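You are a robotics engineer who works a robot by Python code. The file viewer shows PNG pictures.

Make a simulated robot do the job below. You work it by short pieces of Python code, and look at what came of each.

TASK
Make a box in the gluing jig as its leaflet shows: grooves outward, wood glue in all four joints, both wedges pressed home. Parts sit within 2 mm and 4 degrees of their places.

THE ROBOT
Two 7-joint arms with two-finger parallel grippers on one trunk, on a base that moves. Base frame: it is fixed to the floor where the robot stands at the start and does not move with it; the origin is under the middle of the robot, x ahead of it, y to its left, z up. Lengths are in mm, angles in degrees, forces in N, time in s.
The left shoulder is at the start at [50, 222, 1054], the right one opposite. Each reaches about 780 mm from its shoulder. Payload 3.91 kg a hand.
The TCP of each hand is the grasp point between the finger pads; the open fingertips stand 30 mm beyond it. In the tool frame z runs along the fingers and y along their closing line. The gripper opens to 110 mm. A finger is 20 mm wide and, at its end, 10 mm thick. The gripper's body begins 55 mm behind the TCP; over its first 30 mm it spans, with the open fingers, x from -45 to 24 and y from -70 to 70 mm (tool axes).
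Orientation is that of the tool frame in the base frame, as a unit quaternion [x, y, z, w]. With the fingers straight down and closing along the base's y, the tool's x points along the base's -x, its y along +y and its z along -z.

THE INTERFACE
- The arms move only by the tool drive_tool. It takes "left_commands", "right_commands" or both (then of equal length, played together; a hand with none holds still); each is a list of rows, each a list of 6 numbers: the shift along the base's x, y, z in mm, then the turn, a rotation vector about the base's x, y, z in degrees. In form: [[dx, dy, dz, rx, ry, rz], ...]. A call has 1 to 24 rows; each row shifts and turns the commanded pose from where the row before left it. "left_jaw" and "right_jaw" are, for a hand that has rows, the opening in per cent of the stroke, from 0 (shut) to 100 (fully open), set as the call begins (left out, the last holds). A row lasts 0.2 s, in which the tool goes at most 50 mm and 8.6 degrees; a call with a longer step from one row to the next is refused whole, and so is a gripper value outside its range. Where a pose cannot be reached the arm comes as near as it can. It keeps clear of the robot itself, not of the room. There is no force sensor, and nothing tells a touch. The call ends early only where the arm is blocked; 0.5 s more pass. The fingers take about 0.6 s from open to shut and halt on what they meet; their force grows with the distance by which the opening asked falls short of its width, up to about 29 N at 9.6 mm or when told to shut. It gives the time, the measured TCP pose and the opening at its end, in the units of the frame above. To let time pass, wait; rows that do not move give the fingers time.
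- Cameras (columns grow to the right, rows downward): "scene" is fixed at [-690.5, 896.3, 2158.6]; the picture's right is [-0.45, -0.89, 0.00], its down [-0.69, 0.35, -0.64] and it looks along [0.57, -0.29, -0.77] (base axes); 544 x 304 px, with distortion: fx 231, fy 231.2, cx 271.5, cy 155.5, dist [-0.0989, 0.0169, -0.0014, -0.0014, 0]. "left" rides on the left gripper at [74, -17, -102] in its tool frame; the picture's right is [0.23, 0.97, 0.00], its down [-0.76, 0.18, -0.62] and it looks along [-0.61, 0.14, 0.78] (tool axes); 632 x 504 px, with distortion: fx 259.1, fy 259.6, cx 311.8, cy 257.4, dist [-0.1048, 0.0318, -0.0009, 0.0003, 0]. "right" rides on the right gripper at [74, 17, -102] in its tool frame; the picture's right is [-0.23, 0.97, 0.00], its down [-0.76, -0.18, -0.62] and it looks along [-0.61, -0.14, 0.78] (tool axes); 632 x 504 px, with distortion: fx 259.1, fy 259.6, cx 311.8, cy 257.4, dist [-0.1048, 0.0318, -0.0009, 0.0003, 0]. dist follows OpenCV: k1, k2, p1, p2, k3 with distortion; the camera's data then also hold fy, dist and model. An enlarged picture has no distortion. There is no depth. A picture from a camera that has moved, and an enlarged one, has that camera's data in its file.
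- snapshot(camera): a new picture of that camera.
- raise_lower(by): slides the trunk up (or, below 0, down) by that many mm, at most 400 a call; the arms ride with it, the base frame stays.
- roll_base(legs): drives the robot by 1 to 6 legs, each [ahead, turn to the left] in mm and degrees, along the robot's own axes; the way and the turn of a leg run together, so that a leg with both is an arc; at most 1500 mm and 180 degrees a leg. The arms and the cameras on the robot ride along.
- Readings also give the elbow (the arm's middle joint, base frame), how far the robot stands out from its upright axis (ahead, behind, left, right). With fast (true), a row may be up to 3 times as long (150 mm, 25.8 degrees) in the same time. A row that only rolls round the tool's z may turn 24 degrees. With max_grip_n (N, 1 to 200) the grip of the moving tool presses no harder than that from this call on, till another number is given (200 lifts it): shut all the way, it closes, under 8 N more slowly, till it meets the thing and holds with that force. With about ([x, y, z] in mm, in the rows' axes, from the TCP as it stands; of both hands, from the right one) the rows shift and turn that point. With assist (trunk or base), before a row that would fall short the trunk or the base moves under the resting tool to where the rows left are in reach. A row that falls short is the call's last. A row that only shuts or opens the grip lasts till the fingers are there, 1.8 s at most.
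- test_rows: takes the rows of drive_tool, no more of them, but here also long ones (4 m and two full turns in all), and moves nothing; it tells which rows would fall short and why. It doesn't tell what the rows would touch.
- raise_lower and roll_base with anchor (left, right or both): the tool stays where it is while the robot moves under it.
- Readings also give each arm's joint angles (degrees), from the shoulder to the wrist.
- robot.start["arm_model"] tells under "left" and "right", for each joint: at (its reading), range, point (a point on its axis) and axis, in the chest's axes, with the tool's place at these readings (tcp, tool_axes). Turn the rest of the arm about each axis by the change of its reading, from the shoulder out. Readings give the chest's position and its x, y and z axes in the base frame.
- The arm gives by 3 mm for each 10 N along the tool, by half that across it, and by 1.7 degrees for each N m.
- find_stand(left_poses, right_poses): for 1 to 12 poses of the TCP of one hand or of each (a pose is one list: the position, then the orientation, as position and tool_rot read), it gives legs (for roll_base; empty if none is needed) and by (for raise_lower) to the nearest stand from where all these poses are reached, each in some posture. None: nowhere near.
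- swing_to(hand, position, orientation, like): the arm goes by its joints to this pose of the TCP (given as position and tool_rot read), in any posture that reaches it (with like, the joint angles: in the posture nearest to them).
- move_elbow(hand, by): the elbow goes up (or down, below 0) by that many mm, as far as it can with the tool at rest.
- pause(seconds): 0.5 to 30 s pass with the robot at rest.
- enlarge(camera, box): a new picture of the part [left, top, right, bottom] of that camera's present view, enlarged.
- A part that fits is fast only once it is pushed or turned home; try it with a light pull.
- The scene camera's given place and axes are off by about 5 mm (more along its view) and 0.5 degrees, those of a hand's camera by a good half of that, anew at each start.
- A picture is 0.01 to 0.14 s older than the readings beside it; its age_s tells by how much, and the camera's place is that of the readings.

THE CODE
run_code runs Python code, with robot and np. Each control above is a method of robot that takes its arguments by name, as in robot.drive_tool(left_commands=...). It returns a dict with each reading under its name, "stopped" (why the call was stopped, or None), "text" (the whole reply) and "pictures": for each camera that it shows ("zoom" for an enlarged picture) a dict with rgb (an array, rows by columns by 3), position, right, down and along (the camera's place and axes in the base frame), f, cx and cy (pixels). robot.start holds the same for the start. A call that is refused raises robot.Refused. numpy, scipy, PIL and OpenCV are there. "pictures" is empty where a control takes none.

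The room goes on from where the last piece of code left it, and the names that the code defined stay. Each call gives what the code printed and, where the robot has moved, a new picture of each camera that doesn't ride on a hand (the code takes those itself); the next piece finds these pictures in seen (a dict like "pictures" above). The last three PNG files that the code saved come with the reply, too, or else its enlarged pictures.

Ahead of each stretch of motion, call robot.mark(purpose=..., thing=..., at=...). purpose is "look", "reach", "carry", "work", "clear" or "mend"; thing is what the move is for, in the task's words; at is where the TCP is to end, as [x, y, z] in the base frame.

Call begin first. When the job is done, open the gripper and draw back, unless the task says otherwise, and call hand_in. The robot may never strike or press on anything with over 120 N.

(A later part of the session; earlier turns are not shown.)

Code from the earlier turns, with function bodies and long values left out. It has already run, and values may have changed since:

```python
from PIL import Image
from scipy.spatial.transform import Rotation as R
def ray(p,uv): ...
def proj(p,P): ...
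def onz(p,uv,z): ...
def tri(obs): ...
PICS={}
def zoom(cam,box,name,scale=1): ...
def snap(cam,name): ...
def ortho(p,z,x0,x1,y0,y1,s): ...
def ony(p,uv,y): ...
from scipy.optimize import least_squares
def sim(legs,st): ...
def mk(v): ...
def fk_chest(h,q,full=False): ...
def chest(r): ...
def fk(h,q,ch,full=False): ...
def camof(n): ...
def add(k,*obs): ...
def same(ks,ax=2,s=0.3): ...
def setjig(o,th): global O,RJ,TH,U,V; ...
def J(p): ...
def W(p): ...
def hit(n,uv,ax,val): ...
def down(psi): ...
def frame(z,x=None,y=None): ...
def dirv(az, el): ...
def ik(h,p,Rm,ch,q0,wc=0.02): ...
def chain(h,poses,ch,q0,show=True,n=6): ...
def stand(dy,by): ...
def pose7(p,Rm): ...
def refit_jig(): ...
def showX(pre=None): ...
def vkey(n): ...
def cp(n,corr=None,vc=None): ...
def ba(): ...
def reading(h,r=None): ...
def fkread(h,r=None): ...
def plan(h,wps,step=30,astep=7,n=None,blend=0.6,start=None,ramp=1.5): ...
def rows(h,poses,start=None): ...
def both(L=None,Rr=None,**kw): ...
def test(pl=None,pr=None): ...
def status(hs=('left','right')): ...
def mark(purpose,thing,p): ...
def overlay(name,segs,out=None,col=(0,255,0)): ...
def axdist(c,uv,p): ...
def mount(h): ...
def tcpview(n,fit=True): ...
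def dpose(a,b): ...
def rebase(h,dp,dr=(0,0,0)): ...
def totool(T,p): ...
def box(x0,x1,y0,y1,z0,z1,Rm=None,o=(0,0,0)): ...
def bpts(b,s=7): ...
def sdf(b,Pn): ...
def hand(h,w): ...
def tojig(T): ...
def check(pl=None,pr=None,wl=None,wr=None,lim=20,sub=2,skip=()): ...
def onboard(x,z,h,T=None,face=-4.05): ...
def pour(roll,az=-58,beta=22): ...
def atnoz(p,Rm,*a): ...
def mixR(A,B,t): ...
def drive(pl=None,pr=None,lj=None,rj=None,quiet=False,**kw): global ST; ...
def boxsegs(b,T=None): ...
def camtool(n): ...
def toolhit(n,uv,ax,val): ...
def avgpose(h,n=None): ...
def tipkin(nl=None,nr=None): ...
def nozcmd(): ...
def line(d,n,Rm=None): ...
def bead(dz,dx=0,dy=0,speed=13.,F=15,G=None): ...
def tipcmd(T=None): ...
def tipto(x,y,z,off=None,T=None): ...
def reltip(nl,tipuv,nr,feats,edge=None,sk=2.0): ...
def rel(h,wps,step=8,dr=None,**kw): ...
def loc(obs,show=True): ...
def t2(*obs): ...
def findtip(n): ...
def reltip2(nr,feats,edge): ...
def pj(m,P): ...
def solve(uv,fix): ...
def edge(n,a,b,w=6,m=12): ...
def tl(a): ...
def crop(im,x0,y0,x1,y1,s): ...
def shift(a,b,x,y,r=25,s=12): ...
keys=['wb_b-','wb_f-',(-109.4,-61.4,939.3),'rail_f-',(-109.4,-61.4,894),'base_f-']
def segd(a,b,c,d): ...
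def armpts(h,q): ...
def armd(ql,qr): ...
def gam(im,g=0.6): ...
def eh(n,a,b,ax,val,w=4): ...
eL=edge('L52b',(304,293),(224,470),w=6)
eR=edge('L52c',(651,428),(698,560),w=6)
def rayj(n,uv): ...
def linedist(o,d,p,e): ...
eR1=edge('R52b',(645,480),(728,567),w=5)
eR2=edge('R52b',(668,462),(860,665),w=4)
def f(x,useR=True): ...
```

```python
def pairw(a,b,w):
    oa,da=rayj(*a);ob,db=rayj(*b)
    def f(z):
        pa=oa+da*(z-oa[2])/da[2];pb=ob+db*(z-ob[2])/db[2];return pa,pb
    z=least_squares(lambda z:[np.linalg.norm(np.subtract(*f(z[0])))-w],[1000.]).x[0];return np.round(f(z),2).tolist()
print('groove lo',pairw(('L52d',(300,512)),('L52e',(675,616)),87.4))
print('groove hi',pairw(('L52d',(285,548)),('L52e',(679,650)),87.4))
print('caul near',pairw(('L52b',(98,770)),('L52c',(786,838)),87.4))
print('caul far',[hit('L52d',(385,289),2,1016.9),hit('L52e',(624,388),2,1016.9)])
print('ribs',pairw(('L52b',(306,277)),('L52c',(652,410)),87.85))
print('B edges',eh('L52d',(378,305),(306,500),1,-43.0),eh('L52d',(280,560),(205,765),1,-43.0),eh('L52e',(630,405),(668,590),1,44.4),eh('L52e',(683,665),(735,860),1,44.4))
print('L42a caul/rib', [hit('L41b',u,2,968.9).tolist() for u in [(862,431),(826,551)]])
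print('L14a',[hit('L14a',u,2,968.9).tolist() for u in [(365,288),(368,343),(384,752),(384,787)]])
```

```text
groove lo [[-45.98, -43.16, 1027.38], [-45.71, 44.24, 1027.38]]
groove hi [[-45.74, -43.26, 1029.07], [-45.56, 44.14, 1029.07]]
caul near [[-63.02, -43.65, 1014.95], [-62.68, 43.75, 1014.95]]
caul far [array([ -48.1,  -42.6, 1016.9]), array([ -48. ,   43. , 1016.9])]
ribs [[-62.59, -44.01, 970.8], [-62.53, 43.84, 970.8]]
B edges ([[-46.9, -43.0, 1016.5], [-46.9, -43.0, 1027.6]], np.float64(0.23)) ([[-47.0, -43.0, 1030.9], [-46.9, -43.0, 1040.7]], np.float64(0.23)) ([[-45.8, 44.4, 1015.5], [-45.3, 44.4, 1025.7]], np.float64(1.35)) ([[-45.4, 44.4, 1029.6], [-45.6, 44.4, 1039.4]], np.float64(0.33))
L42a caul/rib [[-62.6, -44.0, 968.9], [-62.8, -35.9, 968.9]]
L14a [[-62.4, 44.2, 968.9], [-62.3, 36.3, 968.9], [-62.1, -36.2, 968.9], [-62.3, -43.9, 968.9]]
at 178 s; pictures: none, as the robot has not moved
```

```python
def reproj(n_from,uv,n_to):
    c=camtool(n_from);d=ray(c,uv);c2=camtool(n_to);return proj(c2,c2['position']+d*100)
def caulfit(n):
    # in-tool pose of the caul from its side edges
    pts=[]
    eL_=edge(n,reproj('L52b',(300,303),n),reproj('L52b',(228,460),n),w=4,m=16)
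    eR_=edge(n,reproj('L52c',(658,450),n),reproj('L52c',(694,555),n),w=3,m=16)
    c=camtool(n);o=c['position']
    def f(x):
        out=[]
        for ee,s in ((eL_,-1),(eR_,1)):
            for uv in ee[:2]: out.append(linedist(o,ray(c,uv),np.array([x[0],x[1]+s*43.7,42.]),np.array([0,0,1.])))
        return out
    s=least_squares(f,[5,0]);return s.x,eL_[2],eR_[2]
for n in ['L45a','L46a','L47a','L48a','L49a','L50a','L51a','L52a']:
    x,a,b=caulfit(n);T=tojig(tcpview(n))
    ph=(x[0]-3.9)/(42-17)
    foot=T[0]+T[1]@[x[0]+ph*57,x[1],99]
    print(n,'x42',x.round(2),round(a,2),round(b,2),'face',(T[0]+T[1]@[x[0],x[1],42]).round(2),'hand tilt',np.degrees(T[1][0,2]).round(2),'foot',foot.round(2))
g1=reproj('L52d',(297,530),'L52a');g2=reproj('L52e',(668,632),'L52a');r1=reproj('L52b',(460,311),'L52a');r2=reproj('L52c',(202,313),'L52a');r3=reproj('L52b',(934,417),'L52a')
print(g1,g2,r1,r2)
for n in ['L48a','L49a','L50a','L51a','L52a']:
    o=[]
    for g in (g1,g2,r1,r2,r3):
        gi=np.round(g).astype(int);dx,dy,q=shift(PICS['L52a']['rgb'],PICS[n]['rgb'],gi[0],gi[1],r=9,s=16);o.append((g+[dx,dy],q))
    print(n,'groove',pairw((n,o[0][0]),(n,o[1][0]),87.4),[hit(n,o[i][0],2,1026.6).tolist() for i in (0,1)],'rib',[hit(n,o[i][0],2,970.8).tolist() for i in (2,3)],[x[1] for x in o])
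```

```text
L45a x42 [5.4  0.18] 0.18 0.71 face [ -66.98    0.35 1036.29] hand tilt 0.31 foot [-70.09   0.32 979.27]
L46a x42 [5.39 0.12] 0.1 0.17 face [ -61.43   -0.16 1007.35] hand tilt 0.12 foot [-64.71  -0.52 950.34]
L47a x42 [5.5  0.15] 0.12 0.95 face [-61.51   0.3  986.62] hand tilt 0.04 foot [-65.11   0.19 929.62]
L48a x42 [5.71 0.24] 0.1 1.35 face [-61.82   0.4  980.04] hand tilt 0.23 foot [-65.72   0.15 923.03]
L49a x42 [5.57 0.05] 0.13 0.52 face [-61.31   0.19 980.2 ] hand tilt 0.93 foot [-64.19   0.03 923.14]
L50a x42 [ 5.47 -0.09] 0.13 0.12 face [-62.55  -0.1  980.36] hand tilt 3.13 foot [-63.01  -0.28 923.25]
L51a x42 [ 5.81 -0.15] 0.14 0.15 face [-62.49  -0.39 981.28] hand tilt 4.12 foot [-62.74  -0.08 924.11]
L52a x42 [ 5.96 -0.11] 0.12 0.28 face [-62.43  -0.35 980.  ] hand tilt 4.31 foot [-62.82  -0.36 922.81]
[292.96182166 733.30937852] [824.07902082 826.51499972] [411.00144836 467.41782116] [653.99896341 521.87708497]
L48a groove [[-42.52, -43.69, 1028.99], [-45.56, 43.66, 1028.99]] [[-40.3, -44.3, 1026.6], [-43.4, 45.2, 1026.6]] rib [[-62.4, -36.1, 970.8], [-61.8, 12.3, 970.8]] [0.92, 0.97, 0.77, 0.74, 0.92]
L49a groove [[-42.19, -43.92, 1029.35], [-45.8, 43.41, 1029.35]] [[-39.5, -44.6, 1026.6], [-43.2, 45.1, 1026.6]] rib [[-62.3, -36.2, 970.8], [-62.4, 11.8, 970.8]] [0.93, 0.96, 0.77, 0.84, 0.92]
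L50a groove [[-45.41, -43.21, 1027.69], [-45.06, 44.19, 1027.69]] [[-44.3, -43.5, 1026.6], [-43.9, 44.9, 1026.6]] rib [[-62.3, -36.3, 970.8], [-62.0, 11.8, 970.8]] [1.0, 0.96, 0.86, 0.82, 0.91]
L51a groove [[-44.65, -43.13, 1028.25], [-44.4, 44.26, 1028.25]] [[-42.9, -43.5, 1026.6], [-42.7, 45.4, 1026.6]] rib [[-62.5, -36.1, 970.8], [-62.1, 11.9, 970.8]] [0.99, 0.96, 0.92, 0.75, 0.95]
L52a groove [[-45.21, -43.22, 1027.67], [-44.98, 44.18, 1027.67]] [[-44.1, -43.5, 1026.6], [-43.8, 44.9, 1026.6]] rib [[-62.6, -36.2, 970.8], [-62.4, 11.8, 970.8]] [1.0, 1.0, 1.0, 1.0, 1.0]
at 178 s; pictures: none, as the robot has not moved
```

```python
eR3=edge('R52b',(750,589),(900,738),w=4);print('lower -u edge',eR3)
def f(x,wd=87.4,rollfix=0.0):
    u0,v0,tilt,roll=x
    Rm=R.from_rotvec([np.radians(roll),-np.radians(tilt),0]).as_matrix();c=np.array([u0,v0,970.]);e=Rm[:,2];o=[]
    for n,ee,s in (('L52b',eL,-1),('L52c',eR,1)):
        for uv in ee[:2]: o.append(linedist(*rayj(n,uv),c+Rm@[0,s*wd/2,0],e))
    o.append((roll-rollfix)/.15*.05)
    for uv in eR1[:2]:o.append(linedist(*rayj('R52b',uv),c+Rm@[0,-wd/2,0],e))
    for uv in eR2[:2]:o.append(linedist(*rayj('R52b',uv),c+Rm@[15.5,-wd/2,0],e))
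    return np.array(o)
for wd in (87.0,87.4,87.8):
    s=least_squares(f,[-62,0,1,0],args=(wd,));C=np.linalg.inv(s.jac.T@s.jac)*.05**2;print(wd,s.x.round(2),np.sqrt(np.diag(C)).round(2),np.round(s.fun,2),'foot',s.x[0]+48*np.radians(s.x[2]))
s=least_squares(lambda x:f(x)[:5],[-62,0,1,0]);C=np.linalg.inv(s.jac.T@s.jac)*.03**2;print('L only',s.x.round(2),np.sqrt(np.diag(C)).round(2))
# free state: full edges in L45a
n='L45a';c=camtool(n);o=c['position']
e1=edge(n,(462,445),(384,600),w=4,m=24);e2=edge(n,(926,555),(995,745),w=4,m=24);print(e1,e2)
def g(x):
    e=np.array([x[2],x[3],1.]);e/=np.linalg.norm(e)
    return [linedist(o,ray(c,uv),np.array([x[0],x[1]+s*43.7,42.]),e) for ee,s in ((e1,-1),(e2,1)) for uv in ee[:2]]
s=least_squares(g,[5,0,0,0]);print('free x42,y,dx/dz,dy/dz',s.x.round(4),'x99',s.x[0]+57*s.x[2])
for uv in [(465,438),(923,547)]:
    d=ray(c,uv);print([ (o+d*(z-o[2])/d[2]).round(2) for z in (98,99.6)])
Image.fromarray(gam(PICS['R39b']['rgb'],.8)).save('o.png')
```

```text
lower -u edge (array([751.17050133, 587.82164295]), array([898.84337679, 739.16438578]), np.float64(0.7412149592082465))
87.0 [-62.51  -0.31   1.67   0.04] [0.08 0.03 0.32 0.08] [ 0.01  0.01  0.01  0.02  0.01 -0.05  0.   -0.01  0.  ] foot -61.1126552360225
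87.4 [-62.2   -0.11   1.52   0.14] [0.08 0.02 0.32 0.08] [-0.07 -0.05 -0.1  -0.04  0.05  0.06  0.08  0.08  0.01] foot -60.92285026046139
87.8 [-61.88   0.08   1.42   0.25] [0.08 0.02 0.32 0.08] [-0.15 -0.12 -0.2  -0.1   0.08  0.17  0.16  0.16  0.02] foot -60.69544946618901
L only [-62.14  -0.21   1.72   0.01] [0.05 0.02 0.21 0.07]
(array([460.19484695, 444.0916004 ]), array([384.1488786 , 600.07491955]), np.float64(0.1489382207461665)) (array([925.68233734, 555.1153617 ]), array([998.46646113, 743.74112727]), np.float64(0.21647338525578813))
free x42,y,dx/dz,dy/dz [ 4.6473 -0.0708  0.0064  0.002 ] x99 5.012760763020947
[array([  5.42, -43.22,  98.  ]), array([  4.85, -43.42,  99.6 ])]
[array([ 4.94, 43.9 , 98.  ]), array([ 4.36, 44.39, 99.6 ])]
at 178 s; pictures: o.png
```

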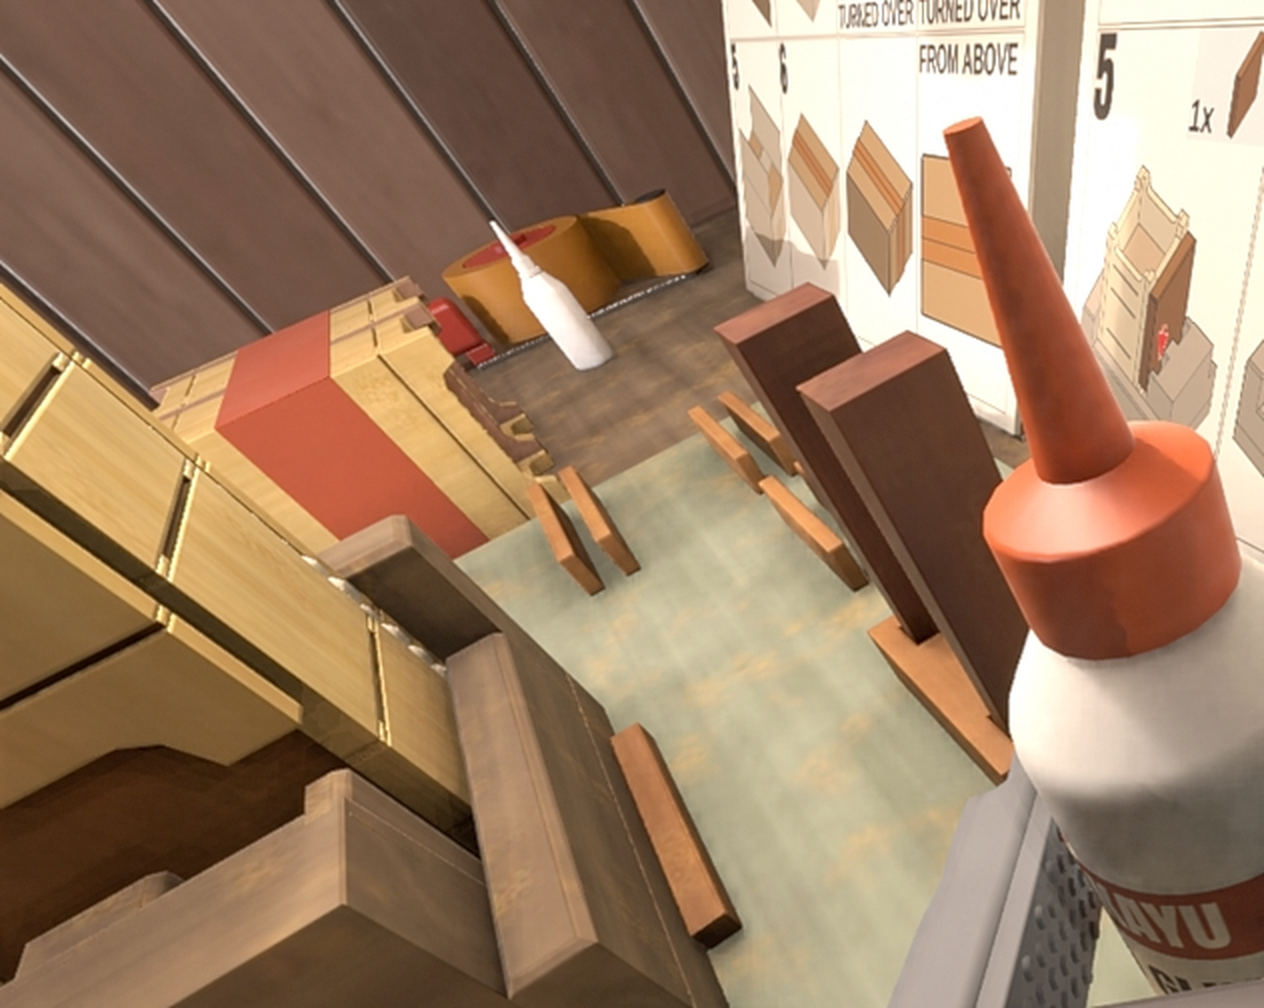

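```python
a=plan('left',[((-59.2,-0.9,1022),tl(4.0),7),((-59.2,-0.9,1046),tl(4.2),9)],blend=0.3)
b=plan('left',[((-66.0,-0.9,1046),tl(8.2))],n=4,start=a[-1])
mark('mend','caul',(-66,-1,1046))
check(a+b,None,lim=10,skip=('wblock','railF','railB'))
drive(a+b+[b[-1]])
zoom('left',(150,60,500,340),'L53a',2);zoom('right',(20,40,250,224),'R53d',2)
a_=PICS['R52d']['rgb'];b_=PICS['R53d']['rgb']
for nm,(x,y) in dict(block=(925,850),rail=(1005,915),base=(1135,965),fence=(830,485),cleat=(1125,890),holder=(945,515),matc=(1170,222),Bfront=(290,605),Nftop=(245,615)).items():
    print(nm,*shift(a_,b_,x,y,r=18,s=20))
```

```text
clearance [((-4.6, 4.0), ('L:caul', 'B')), ((0.9, 3.5), ('L:base+1', 'B')), ((1.0, 3.5), ('L:base-1', 'B')), ((1.8, 6.0), ('L:tip+1', 'B')), ((1.9, 7.0), ('L:tip-1', 'B')), ((2.4, 5.5), ('L:fin+1', 'B')), ((2.5, 7.0), ('L:fin-1', 'B')), ((3.3, 11.0), ('L:caul', 'Nb')), ((4.3, 11.0), ('L:caul', 'Nf')), ((5.0, 11.0), ('L:caul', 'core')), ((9.2, 3.5), ('L:base-1', 'Nb'))]
t 181.2 chest [905.7, 156.2, 1202.6]
left at [ -65.4    1.4 1044.9] -cmd [ 0.6  2.3 -1.1] [0.03 0.17 0.05] w 87.0 q [ 97.  11. -93.  90. -85.  97. -12.] elb [ 184.   84. 1240.]
block -5.6 1.2 1.0
rail -5.2 1.4 0.99
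base -3.6 1.6 1.0
fence -4.4 0.6 1.0
cleat -3.9 0.8 1.0
holder -2.6 0.6 0.99
matc -2.6 -0.1 1.0
Bfront -8.4 -1.6 0.88
Nftop -9.4 -2.4 0.95
at 181 s; pictures: scene, L53a.png, R53d.png
```

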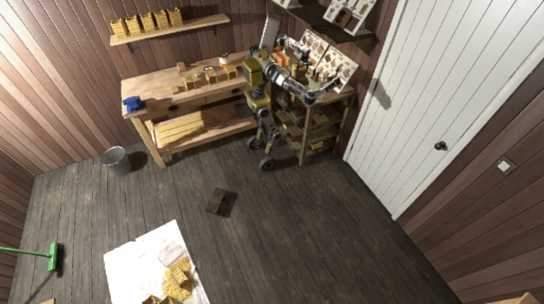

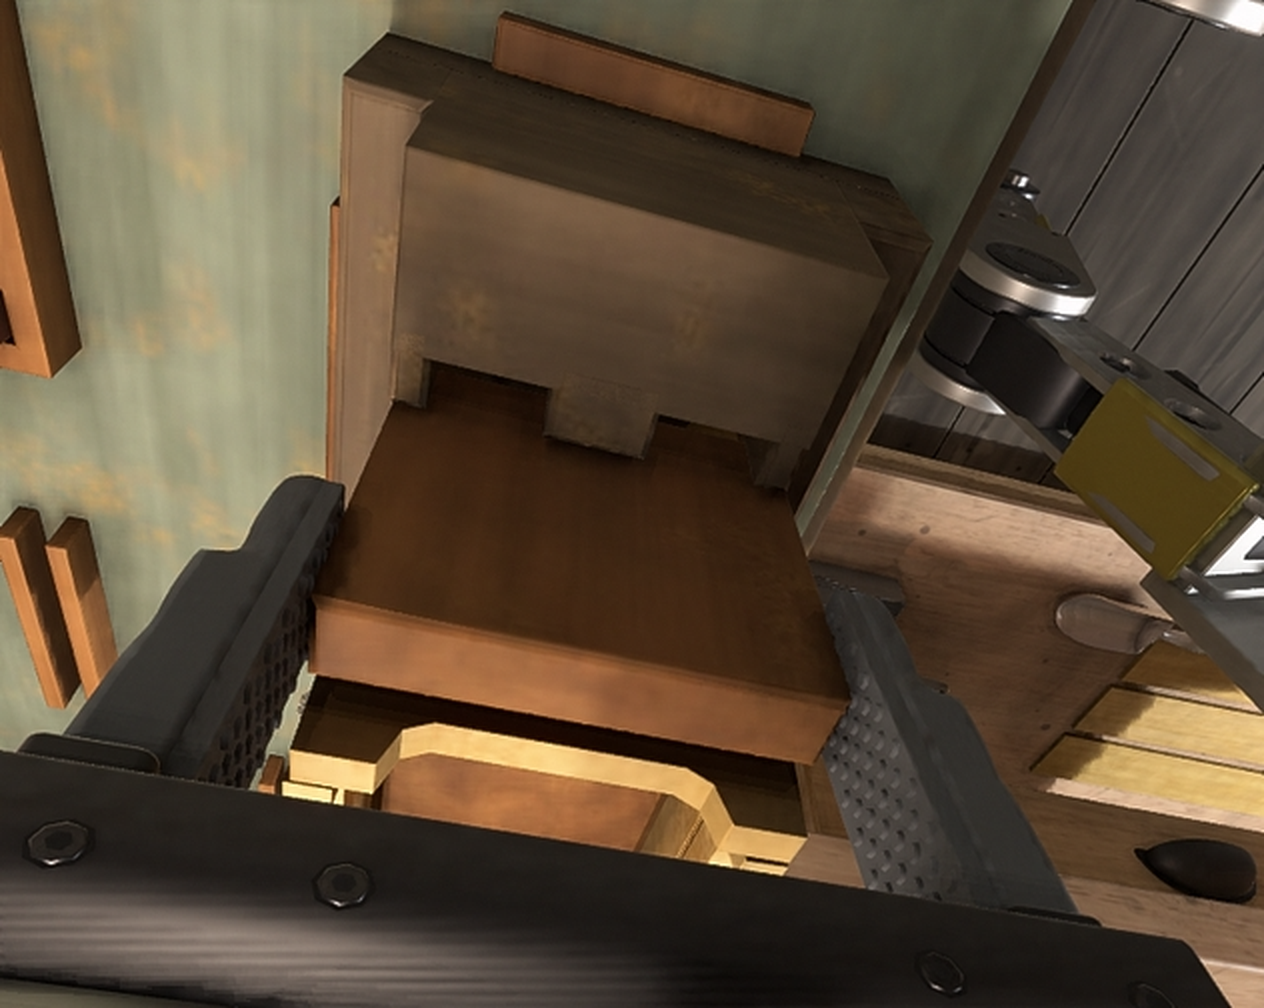

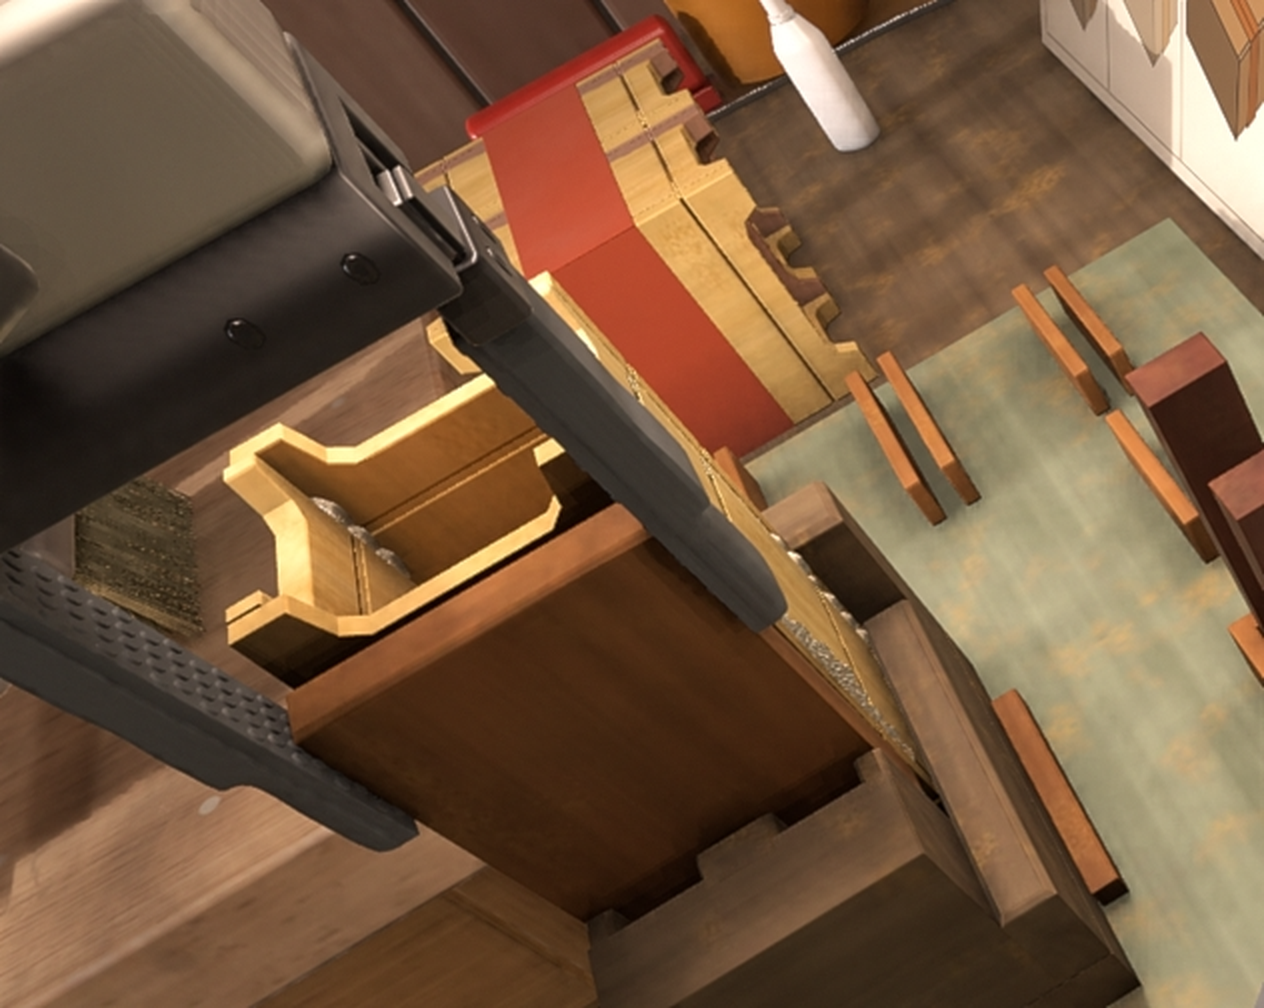

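```python
def measure(n,uvs):
    T=loc([(n,k,u) for k,u in zip(keys,uvs)]);return T
T=measure('L53a',[(408,145),(887,279),(343,75),(932,241),(388,32),(890,179)])
print('tilt',np.degrees(T[1][0,2]))
n='L53a'
e1=edge(n,(388,412),(348,500),w=4,m=20);e2=edge(n,(789,503),(820,600),w=4,m=20);print(e1,e2)
def f(x,wd=87.4):
    u0,v0,tilt,roll=x
    Rm=R.from_rotvec([np.radians(roll),-np.radians(tilt),0]).as_matrix();c=np.array([u0,v0,970.]);e=Rm[:,2];o=[]
    for ee,s in ((e1,-1),(e2,1)):
        for uv in ee[:2]: o.append(linedist(*rayj(n,uv),c+Rm@[0,s*wd/2,0],e))
    return o
print(least_squares(f,[-62,0,1,0]).x.round(2))
zoom('left',(205,235,295,307),'L53d',2)
zoom('left',(325,260,415,332),'L53e',2)
zoom('left',(240,145,400,225),'L53f',2)
```

```text
loc max res mm 0.56 tcp [ -64.2    0.6 1046.2] -cmd [1.8 1.5 0.2] [0.01 0.02 0.16]
tilt 8.15495301963132
(array([388.07152879, 412.03251309]), array([349.2485026 , 500.56750118]), np.float64(0.0890108551291755)) (array([789.26280063, 502.91601217]), array([819.74785756, 600.0805816 ]), np.float64(0.1643393021262988))
[-62.35   0.48   3.99   0.01]
at 181 s; pictures: L53d.png, L53e.png, L53f.png
```

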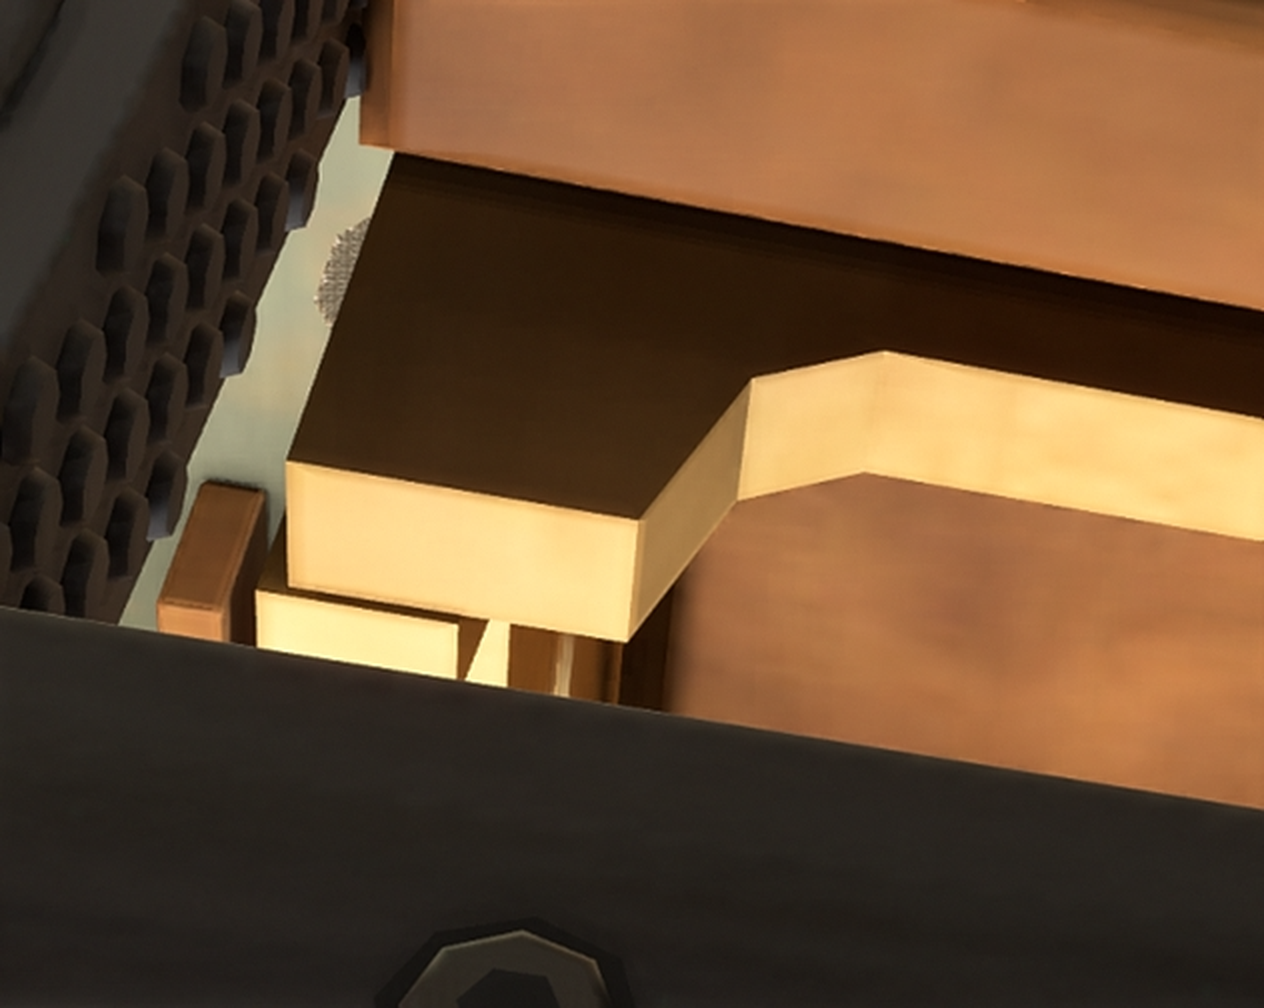

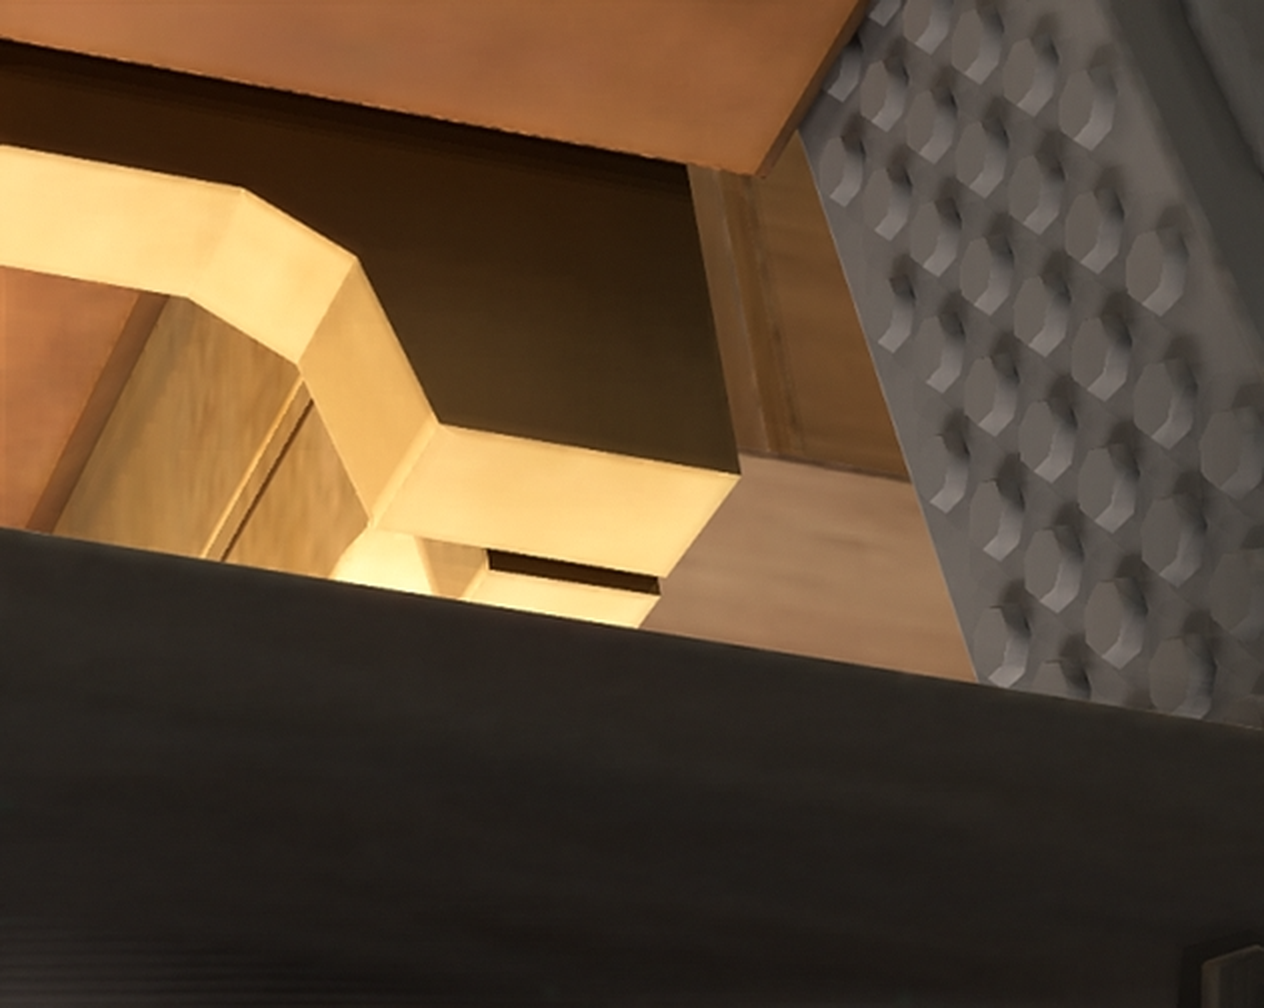

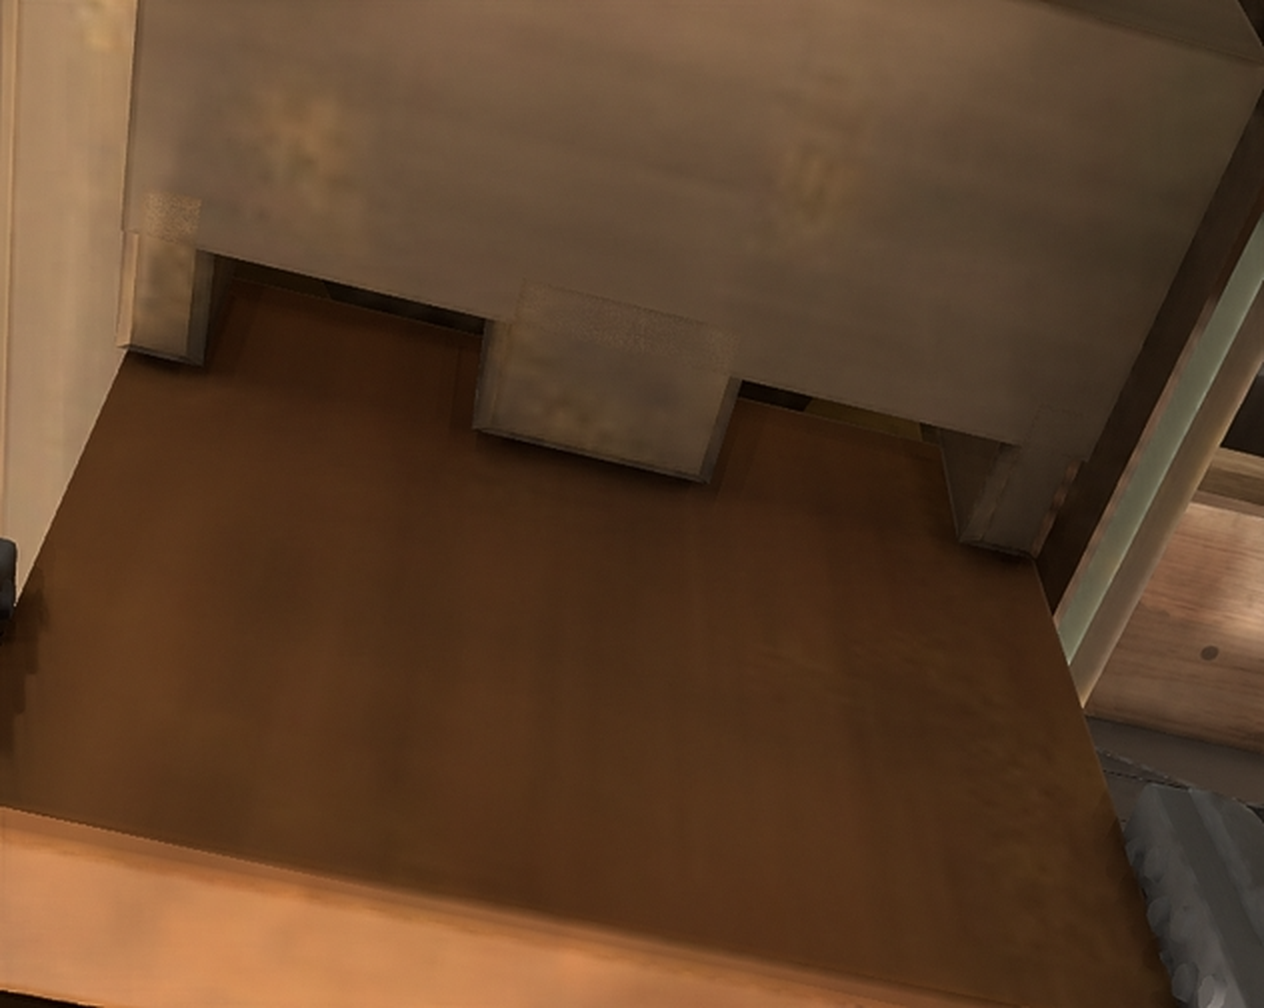

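```python
ST=robot.pause(seconds=4);status(['left'])
zoom('left',(150,60,500,340),'L54a',2)
zoom('left',(205,235,295,307),'L54d',2)
zoom('left',(325,260,415,332),'L54e',2)
zoom('left',(240,145,400,225),'L54f',2)
for a,b,pts in (('L53d','L54d',[(290,462),(640,520),(458,624),(362,140)]),('L53e','L54e',[(738,475),(490,555),(660,590),(760,175)]),('L53f','L54f',[(205,362),(712,483),(480,335),(745,398)])):
    print(a,[tuple(map(float,shift(PICS[a]['rgb'],PICS[b]['rgb'],x,y,r=22,s=20))) for x,y in pts])
```

```text
left at [ -65.4    1.8 1044.9] -cmd [ 0.6  2.7 -1.1] [-0.31  0.05  0.02] w 87.0 q [ 97.  11. -93.  90. -85.  97. -12.] elb [ 184.   84. 1240.]
L53d [(-6.8, -4.2, 1.0), (-7.2, -3.4, 1.0), (-6.6, -3.6, 1.0), (0.1, -0.2, 1.0)]
L53e [(-5.8, 1.4, 1.0), (-6.2, 0.8, 1.0), (-5.6, 1.4, 1.0), (-0.4, 0.2, 0.97)]
L53f [(-0.6, -1.4, 0.96), (-0.6, -0.6, 0.98), (0.1, -0.8, 0.99), (-0.4, -0.6, 0.99)]
at 185 s; pictures: scene, L54d.png, L54e.png, L54f.png
```

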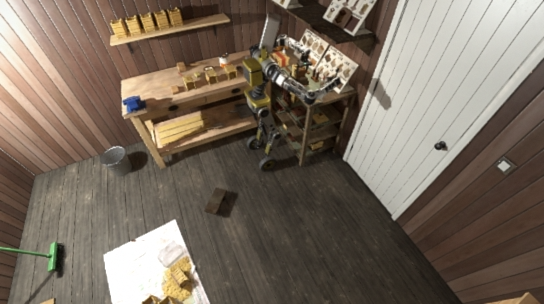

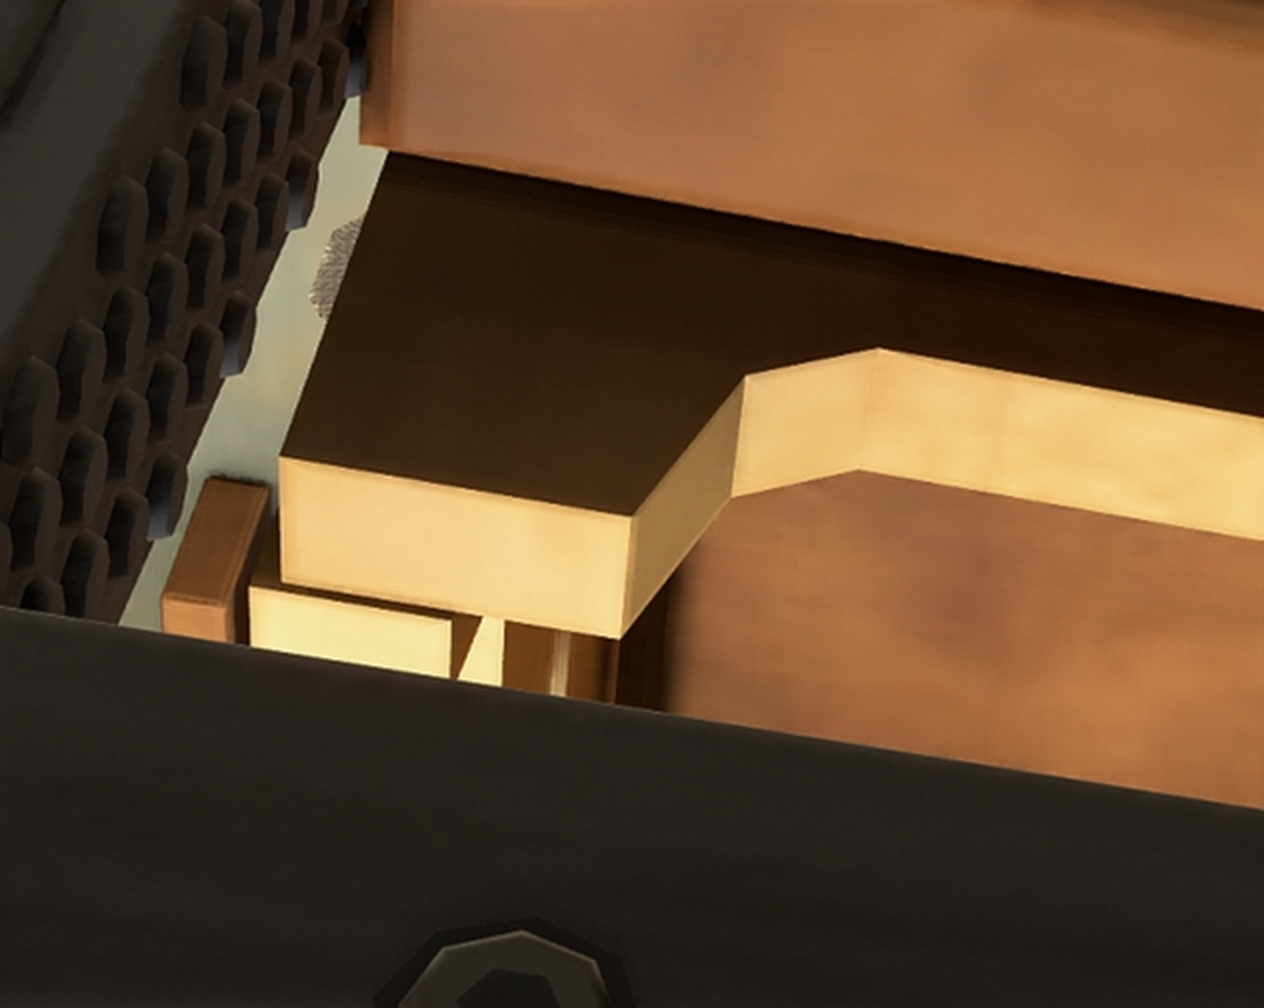

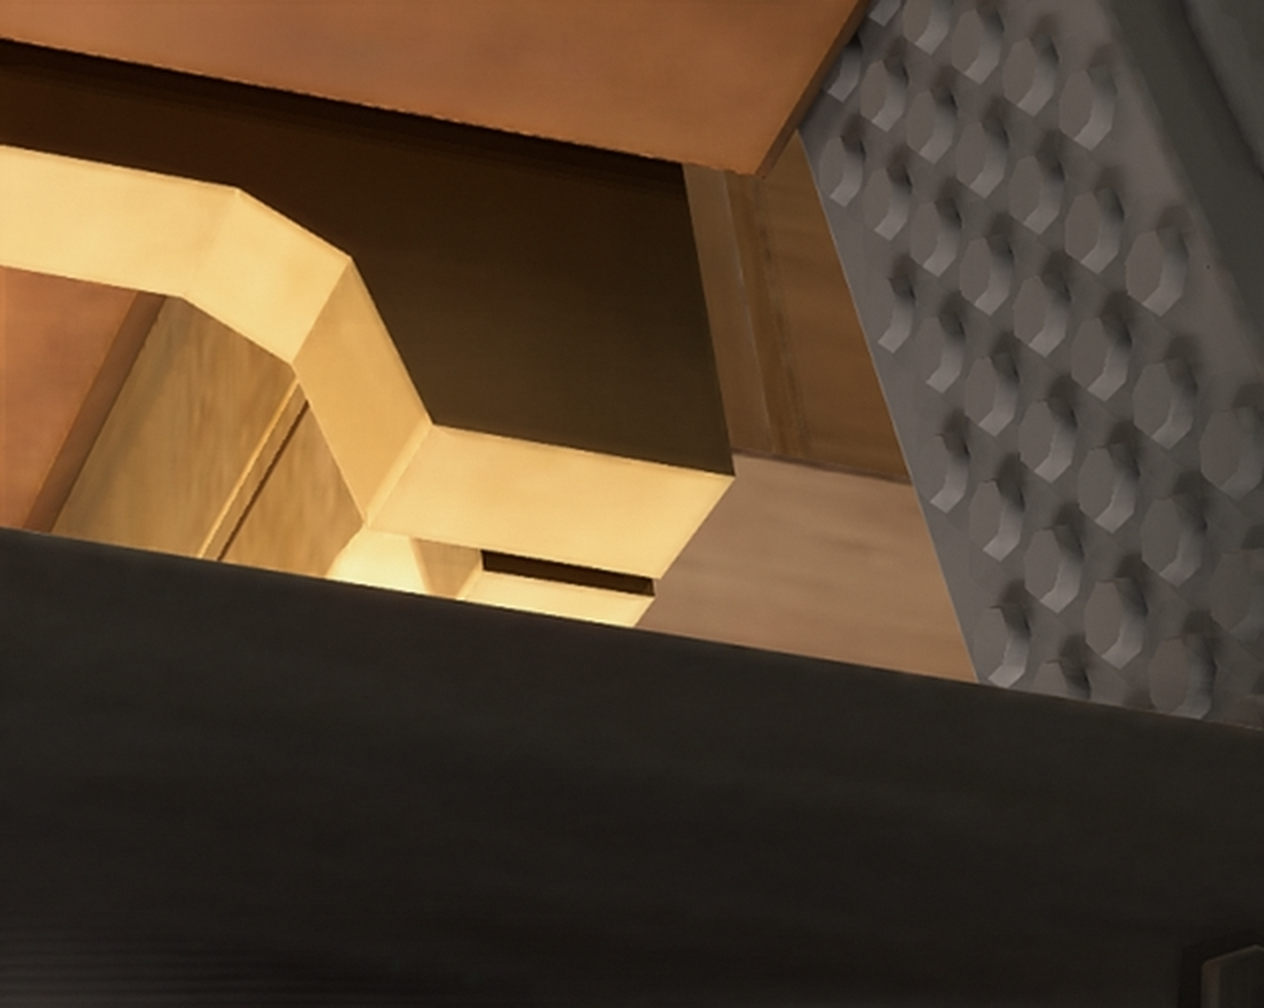

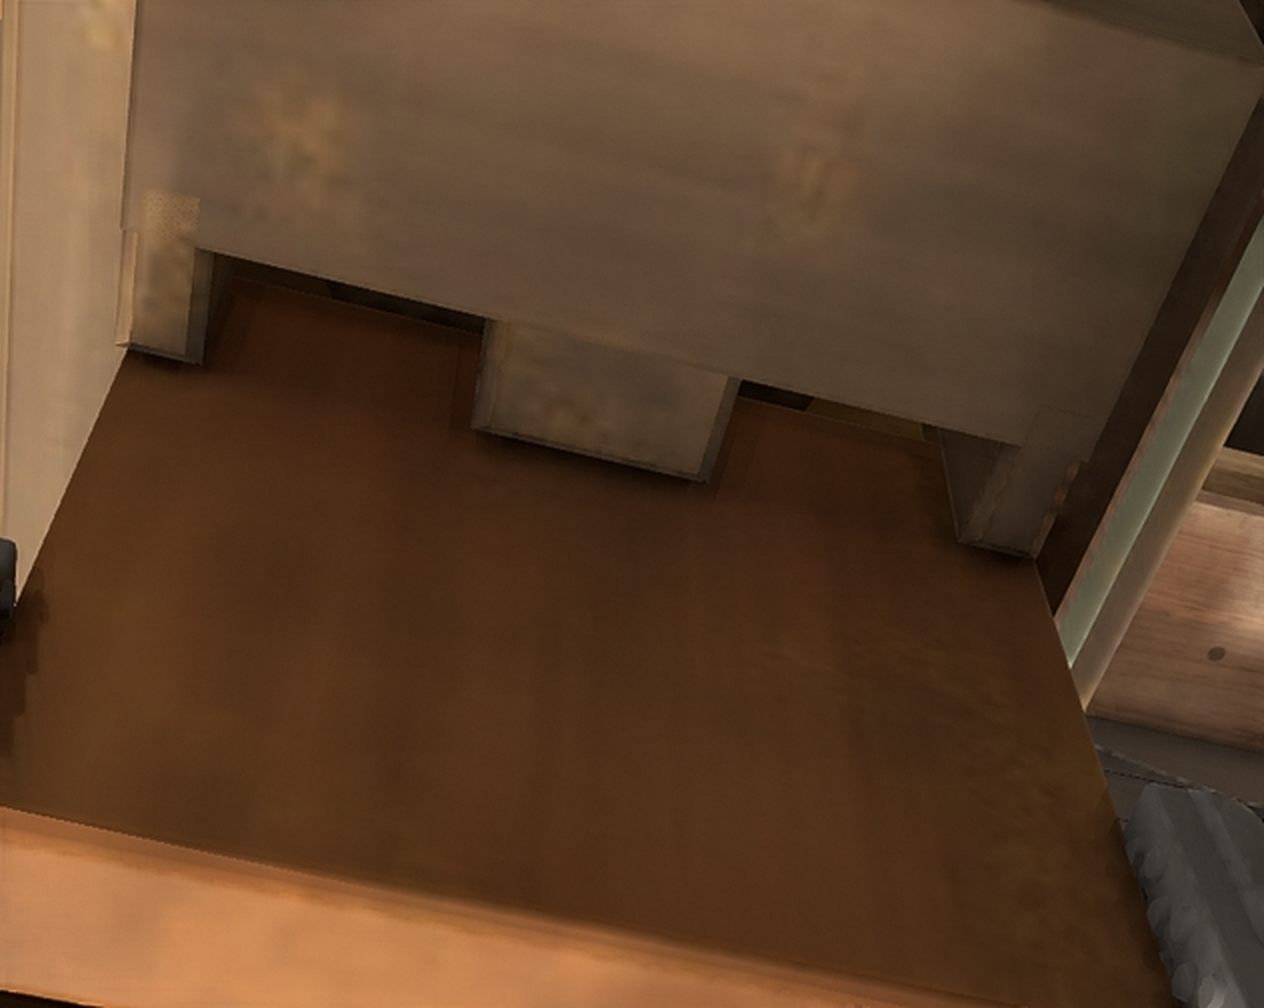

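```python
T=measure('L54a',[(408,145),(887,279),(343,75),(932,241),(388,32),(890,179)])
o=pairw(('L54d',(281,458)),('L54e',(733,476)),87.4);print('B outer top',o);zt=o[0][2]
print('B inner top',pairw(('L54d',(281,582)),('L54e',(655,580)),87.4),hit('L54d',(281,582),2,zt),hit('L54e',(655,580),2,zt))
for z in (zt,zt-1): print('Nb',hit('L54d',(250,587),2,z),hit('L54d',(451,619),2,z),'Nf',hit('L54e',(654,597),2,z),hit('L54e',(484,571),2,z))
print('ribs',pairw(('L54f',(117,345)),('L54f',(1036,558)),88.2))
print('caul bottom',[hit('L54f',u,2,947.3).tolist() for u in [(235,279),(480,333),(740,396),(938,444)]])
zoom('right',(52,100,132,170),'R54a',2);zoom('right',(120,70,200,190),'R54b',2)
```

```text
loc max res mm 0.62 tcp [ -64.3    0.9 1046.3] -cmd [1.7 1.8 0.3] [-0.16 -0.02  0.12]
B outer top [[-45.05, -42.95, 1051.9], [-45.08, 44.45, 1051.9]]
B inner top [[-37.27, -43.06, 1051.97], [-37.04, 44.34, 1051.97]] [ -37.2  -43.1 1051.9] [ -36.9   44.4 1051.9]
Nb [ -36.5  -44.3 1051.9] [ -36.6  -36.4 1051.9] Nf [ -35.7   44.9 1051.9] [ -35.5   37.  1051.9]
Nb [ -35.1  -44.6 1050.9] [ -35.2  -36.6 1050.9] Nf [ -34.3   45.6 1050.9] [ -34.1   37.7 1050.9]
ribs [[-62.7, -43.88, 970.3], [-62.77, 44.32, 970.3]]
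caul bottom [[-59.9, -36.4, 947.3], [-60.3, -11.5, 947.3], [-60.3, 15.9, 947.3], [-60.2, 37.5, 947.3]]
at 185 s; pictures: R54a.png, R54b.png
```

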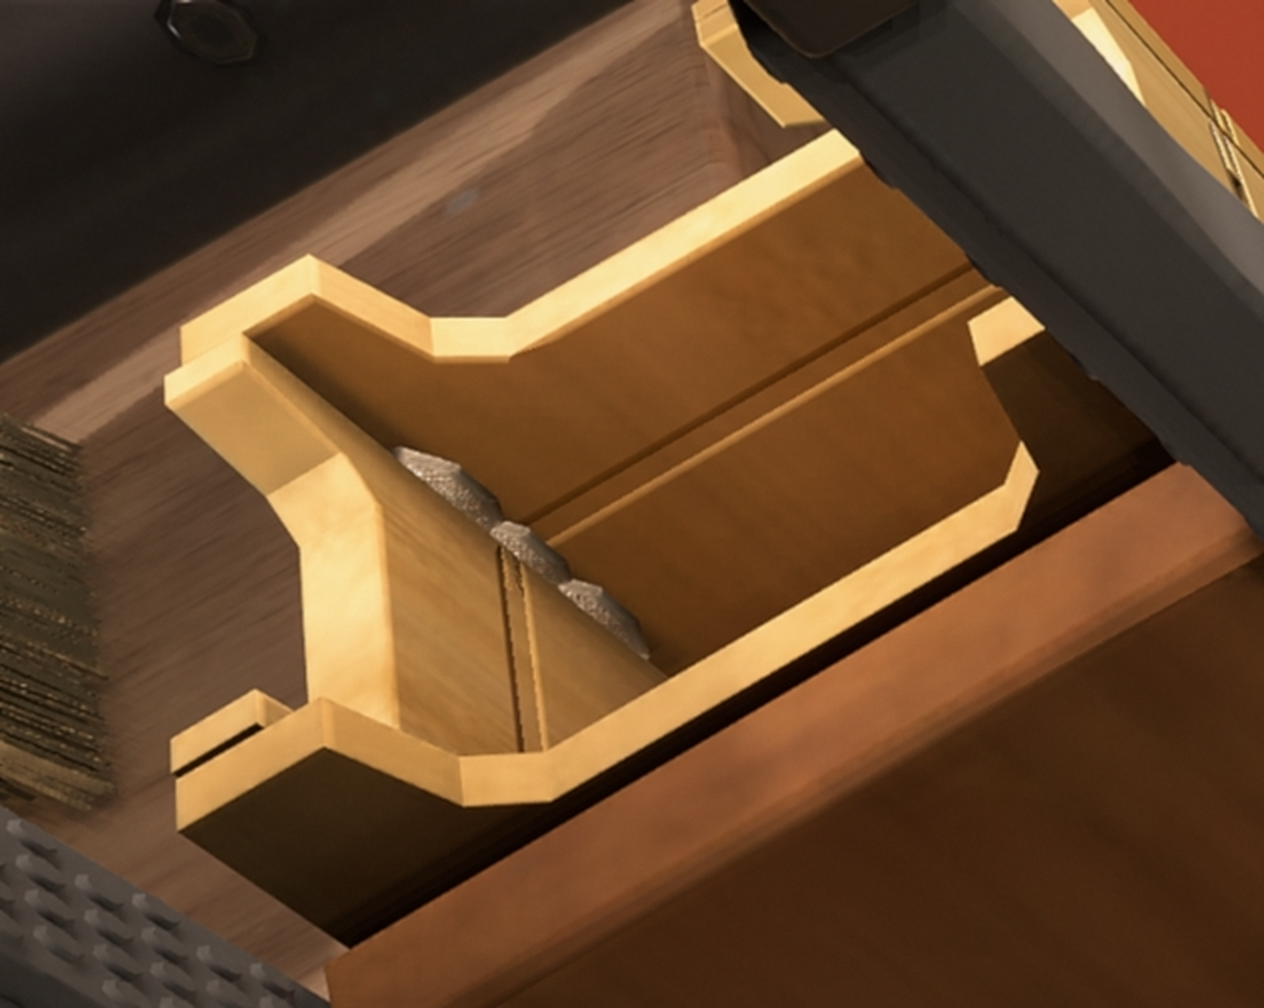

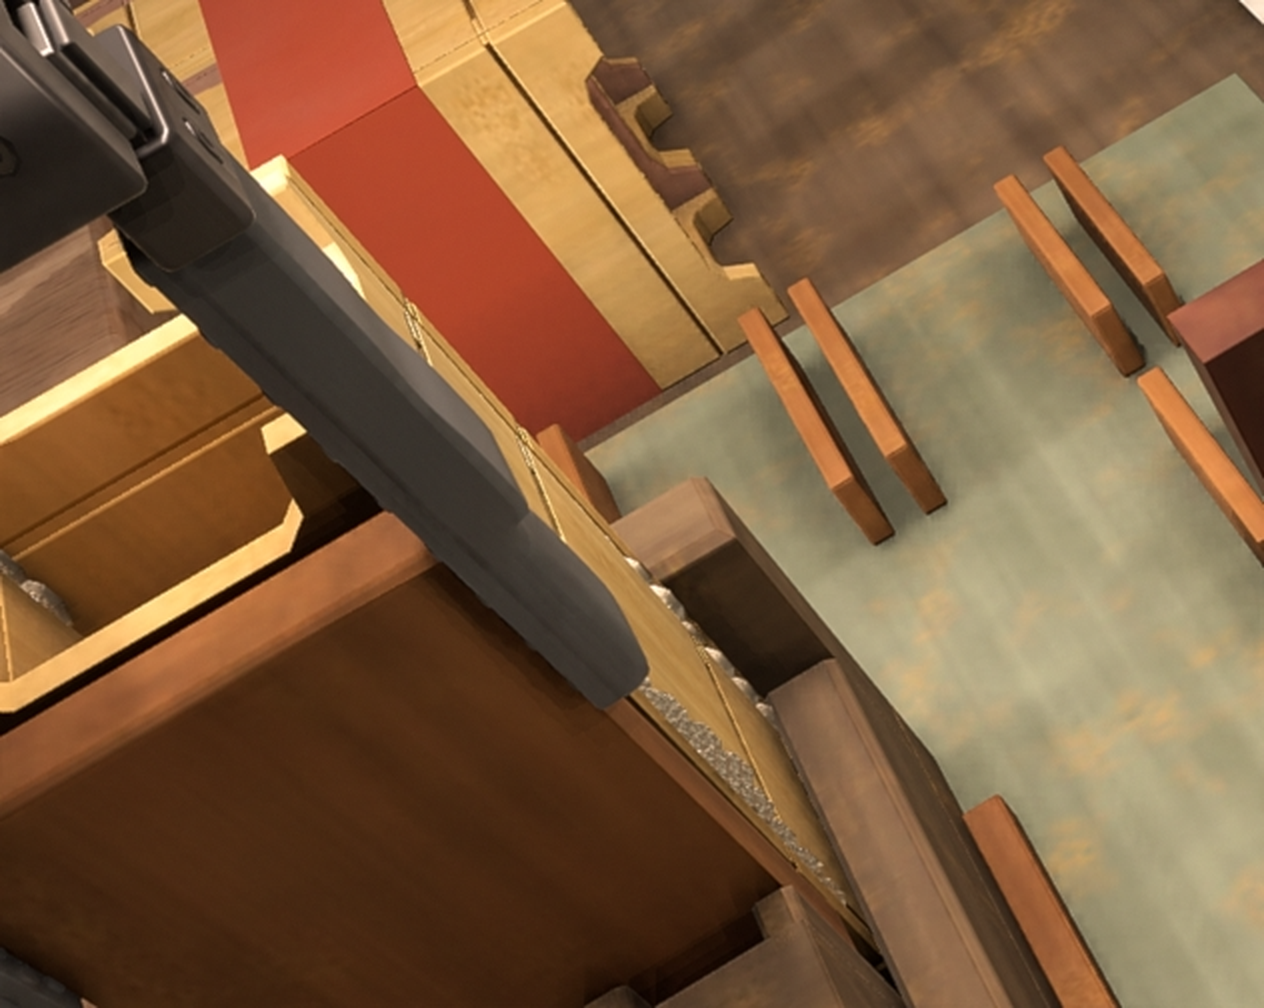

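```python
def tr(a,r): return R.from_rotvec([r,0,0],degrees=True).as_matrix()@tl(a)
a=plan('left',[((-63.0,-0.9,1042),tr(7.6,0),6),((-61.5,1.6,1026.0),tr(7.0,-1.6),7)],blend=0.3)
b=plan('left',[((-64.4,1.6,1025.3),tr(7.2,-1.6))],n=2,start=a[-1])
c=plan('left',[((-64.0,3.4,1013),tr(7.0,-2.6),4),((-61.2,4.0,1008),tr(6.8,-3.0),2.5)],start=b[-1],blend=0.3)
mark('mend','caul',(-61,0,1010.5))
drive(a+b+[b[-1]]+c)
zoom('left',(150,60,500,340),'L55a',2);zoom('right',(20,40,250,224),'R55d',2)
```

```text
t 188.6 chest [905.8, 157.3, 1202.6]
left at [ -61.1    4.1 1020.4] -cmd [ 0.1  0.1 12.4] [ 0.15 -0.36  0.  ] w 87.3 q [ 95.  13. -95.  94. -90.  93. -10.] elb [ 191.   84. 1224.]
at 189 s; pictures: scene, L55a.png, R55d.png
```

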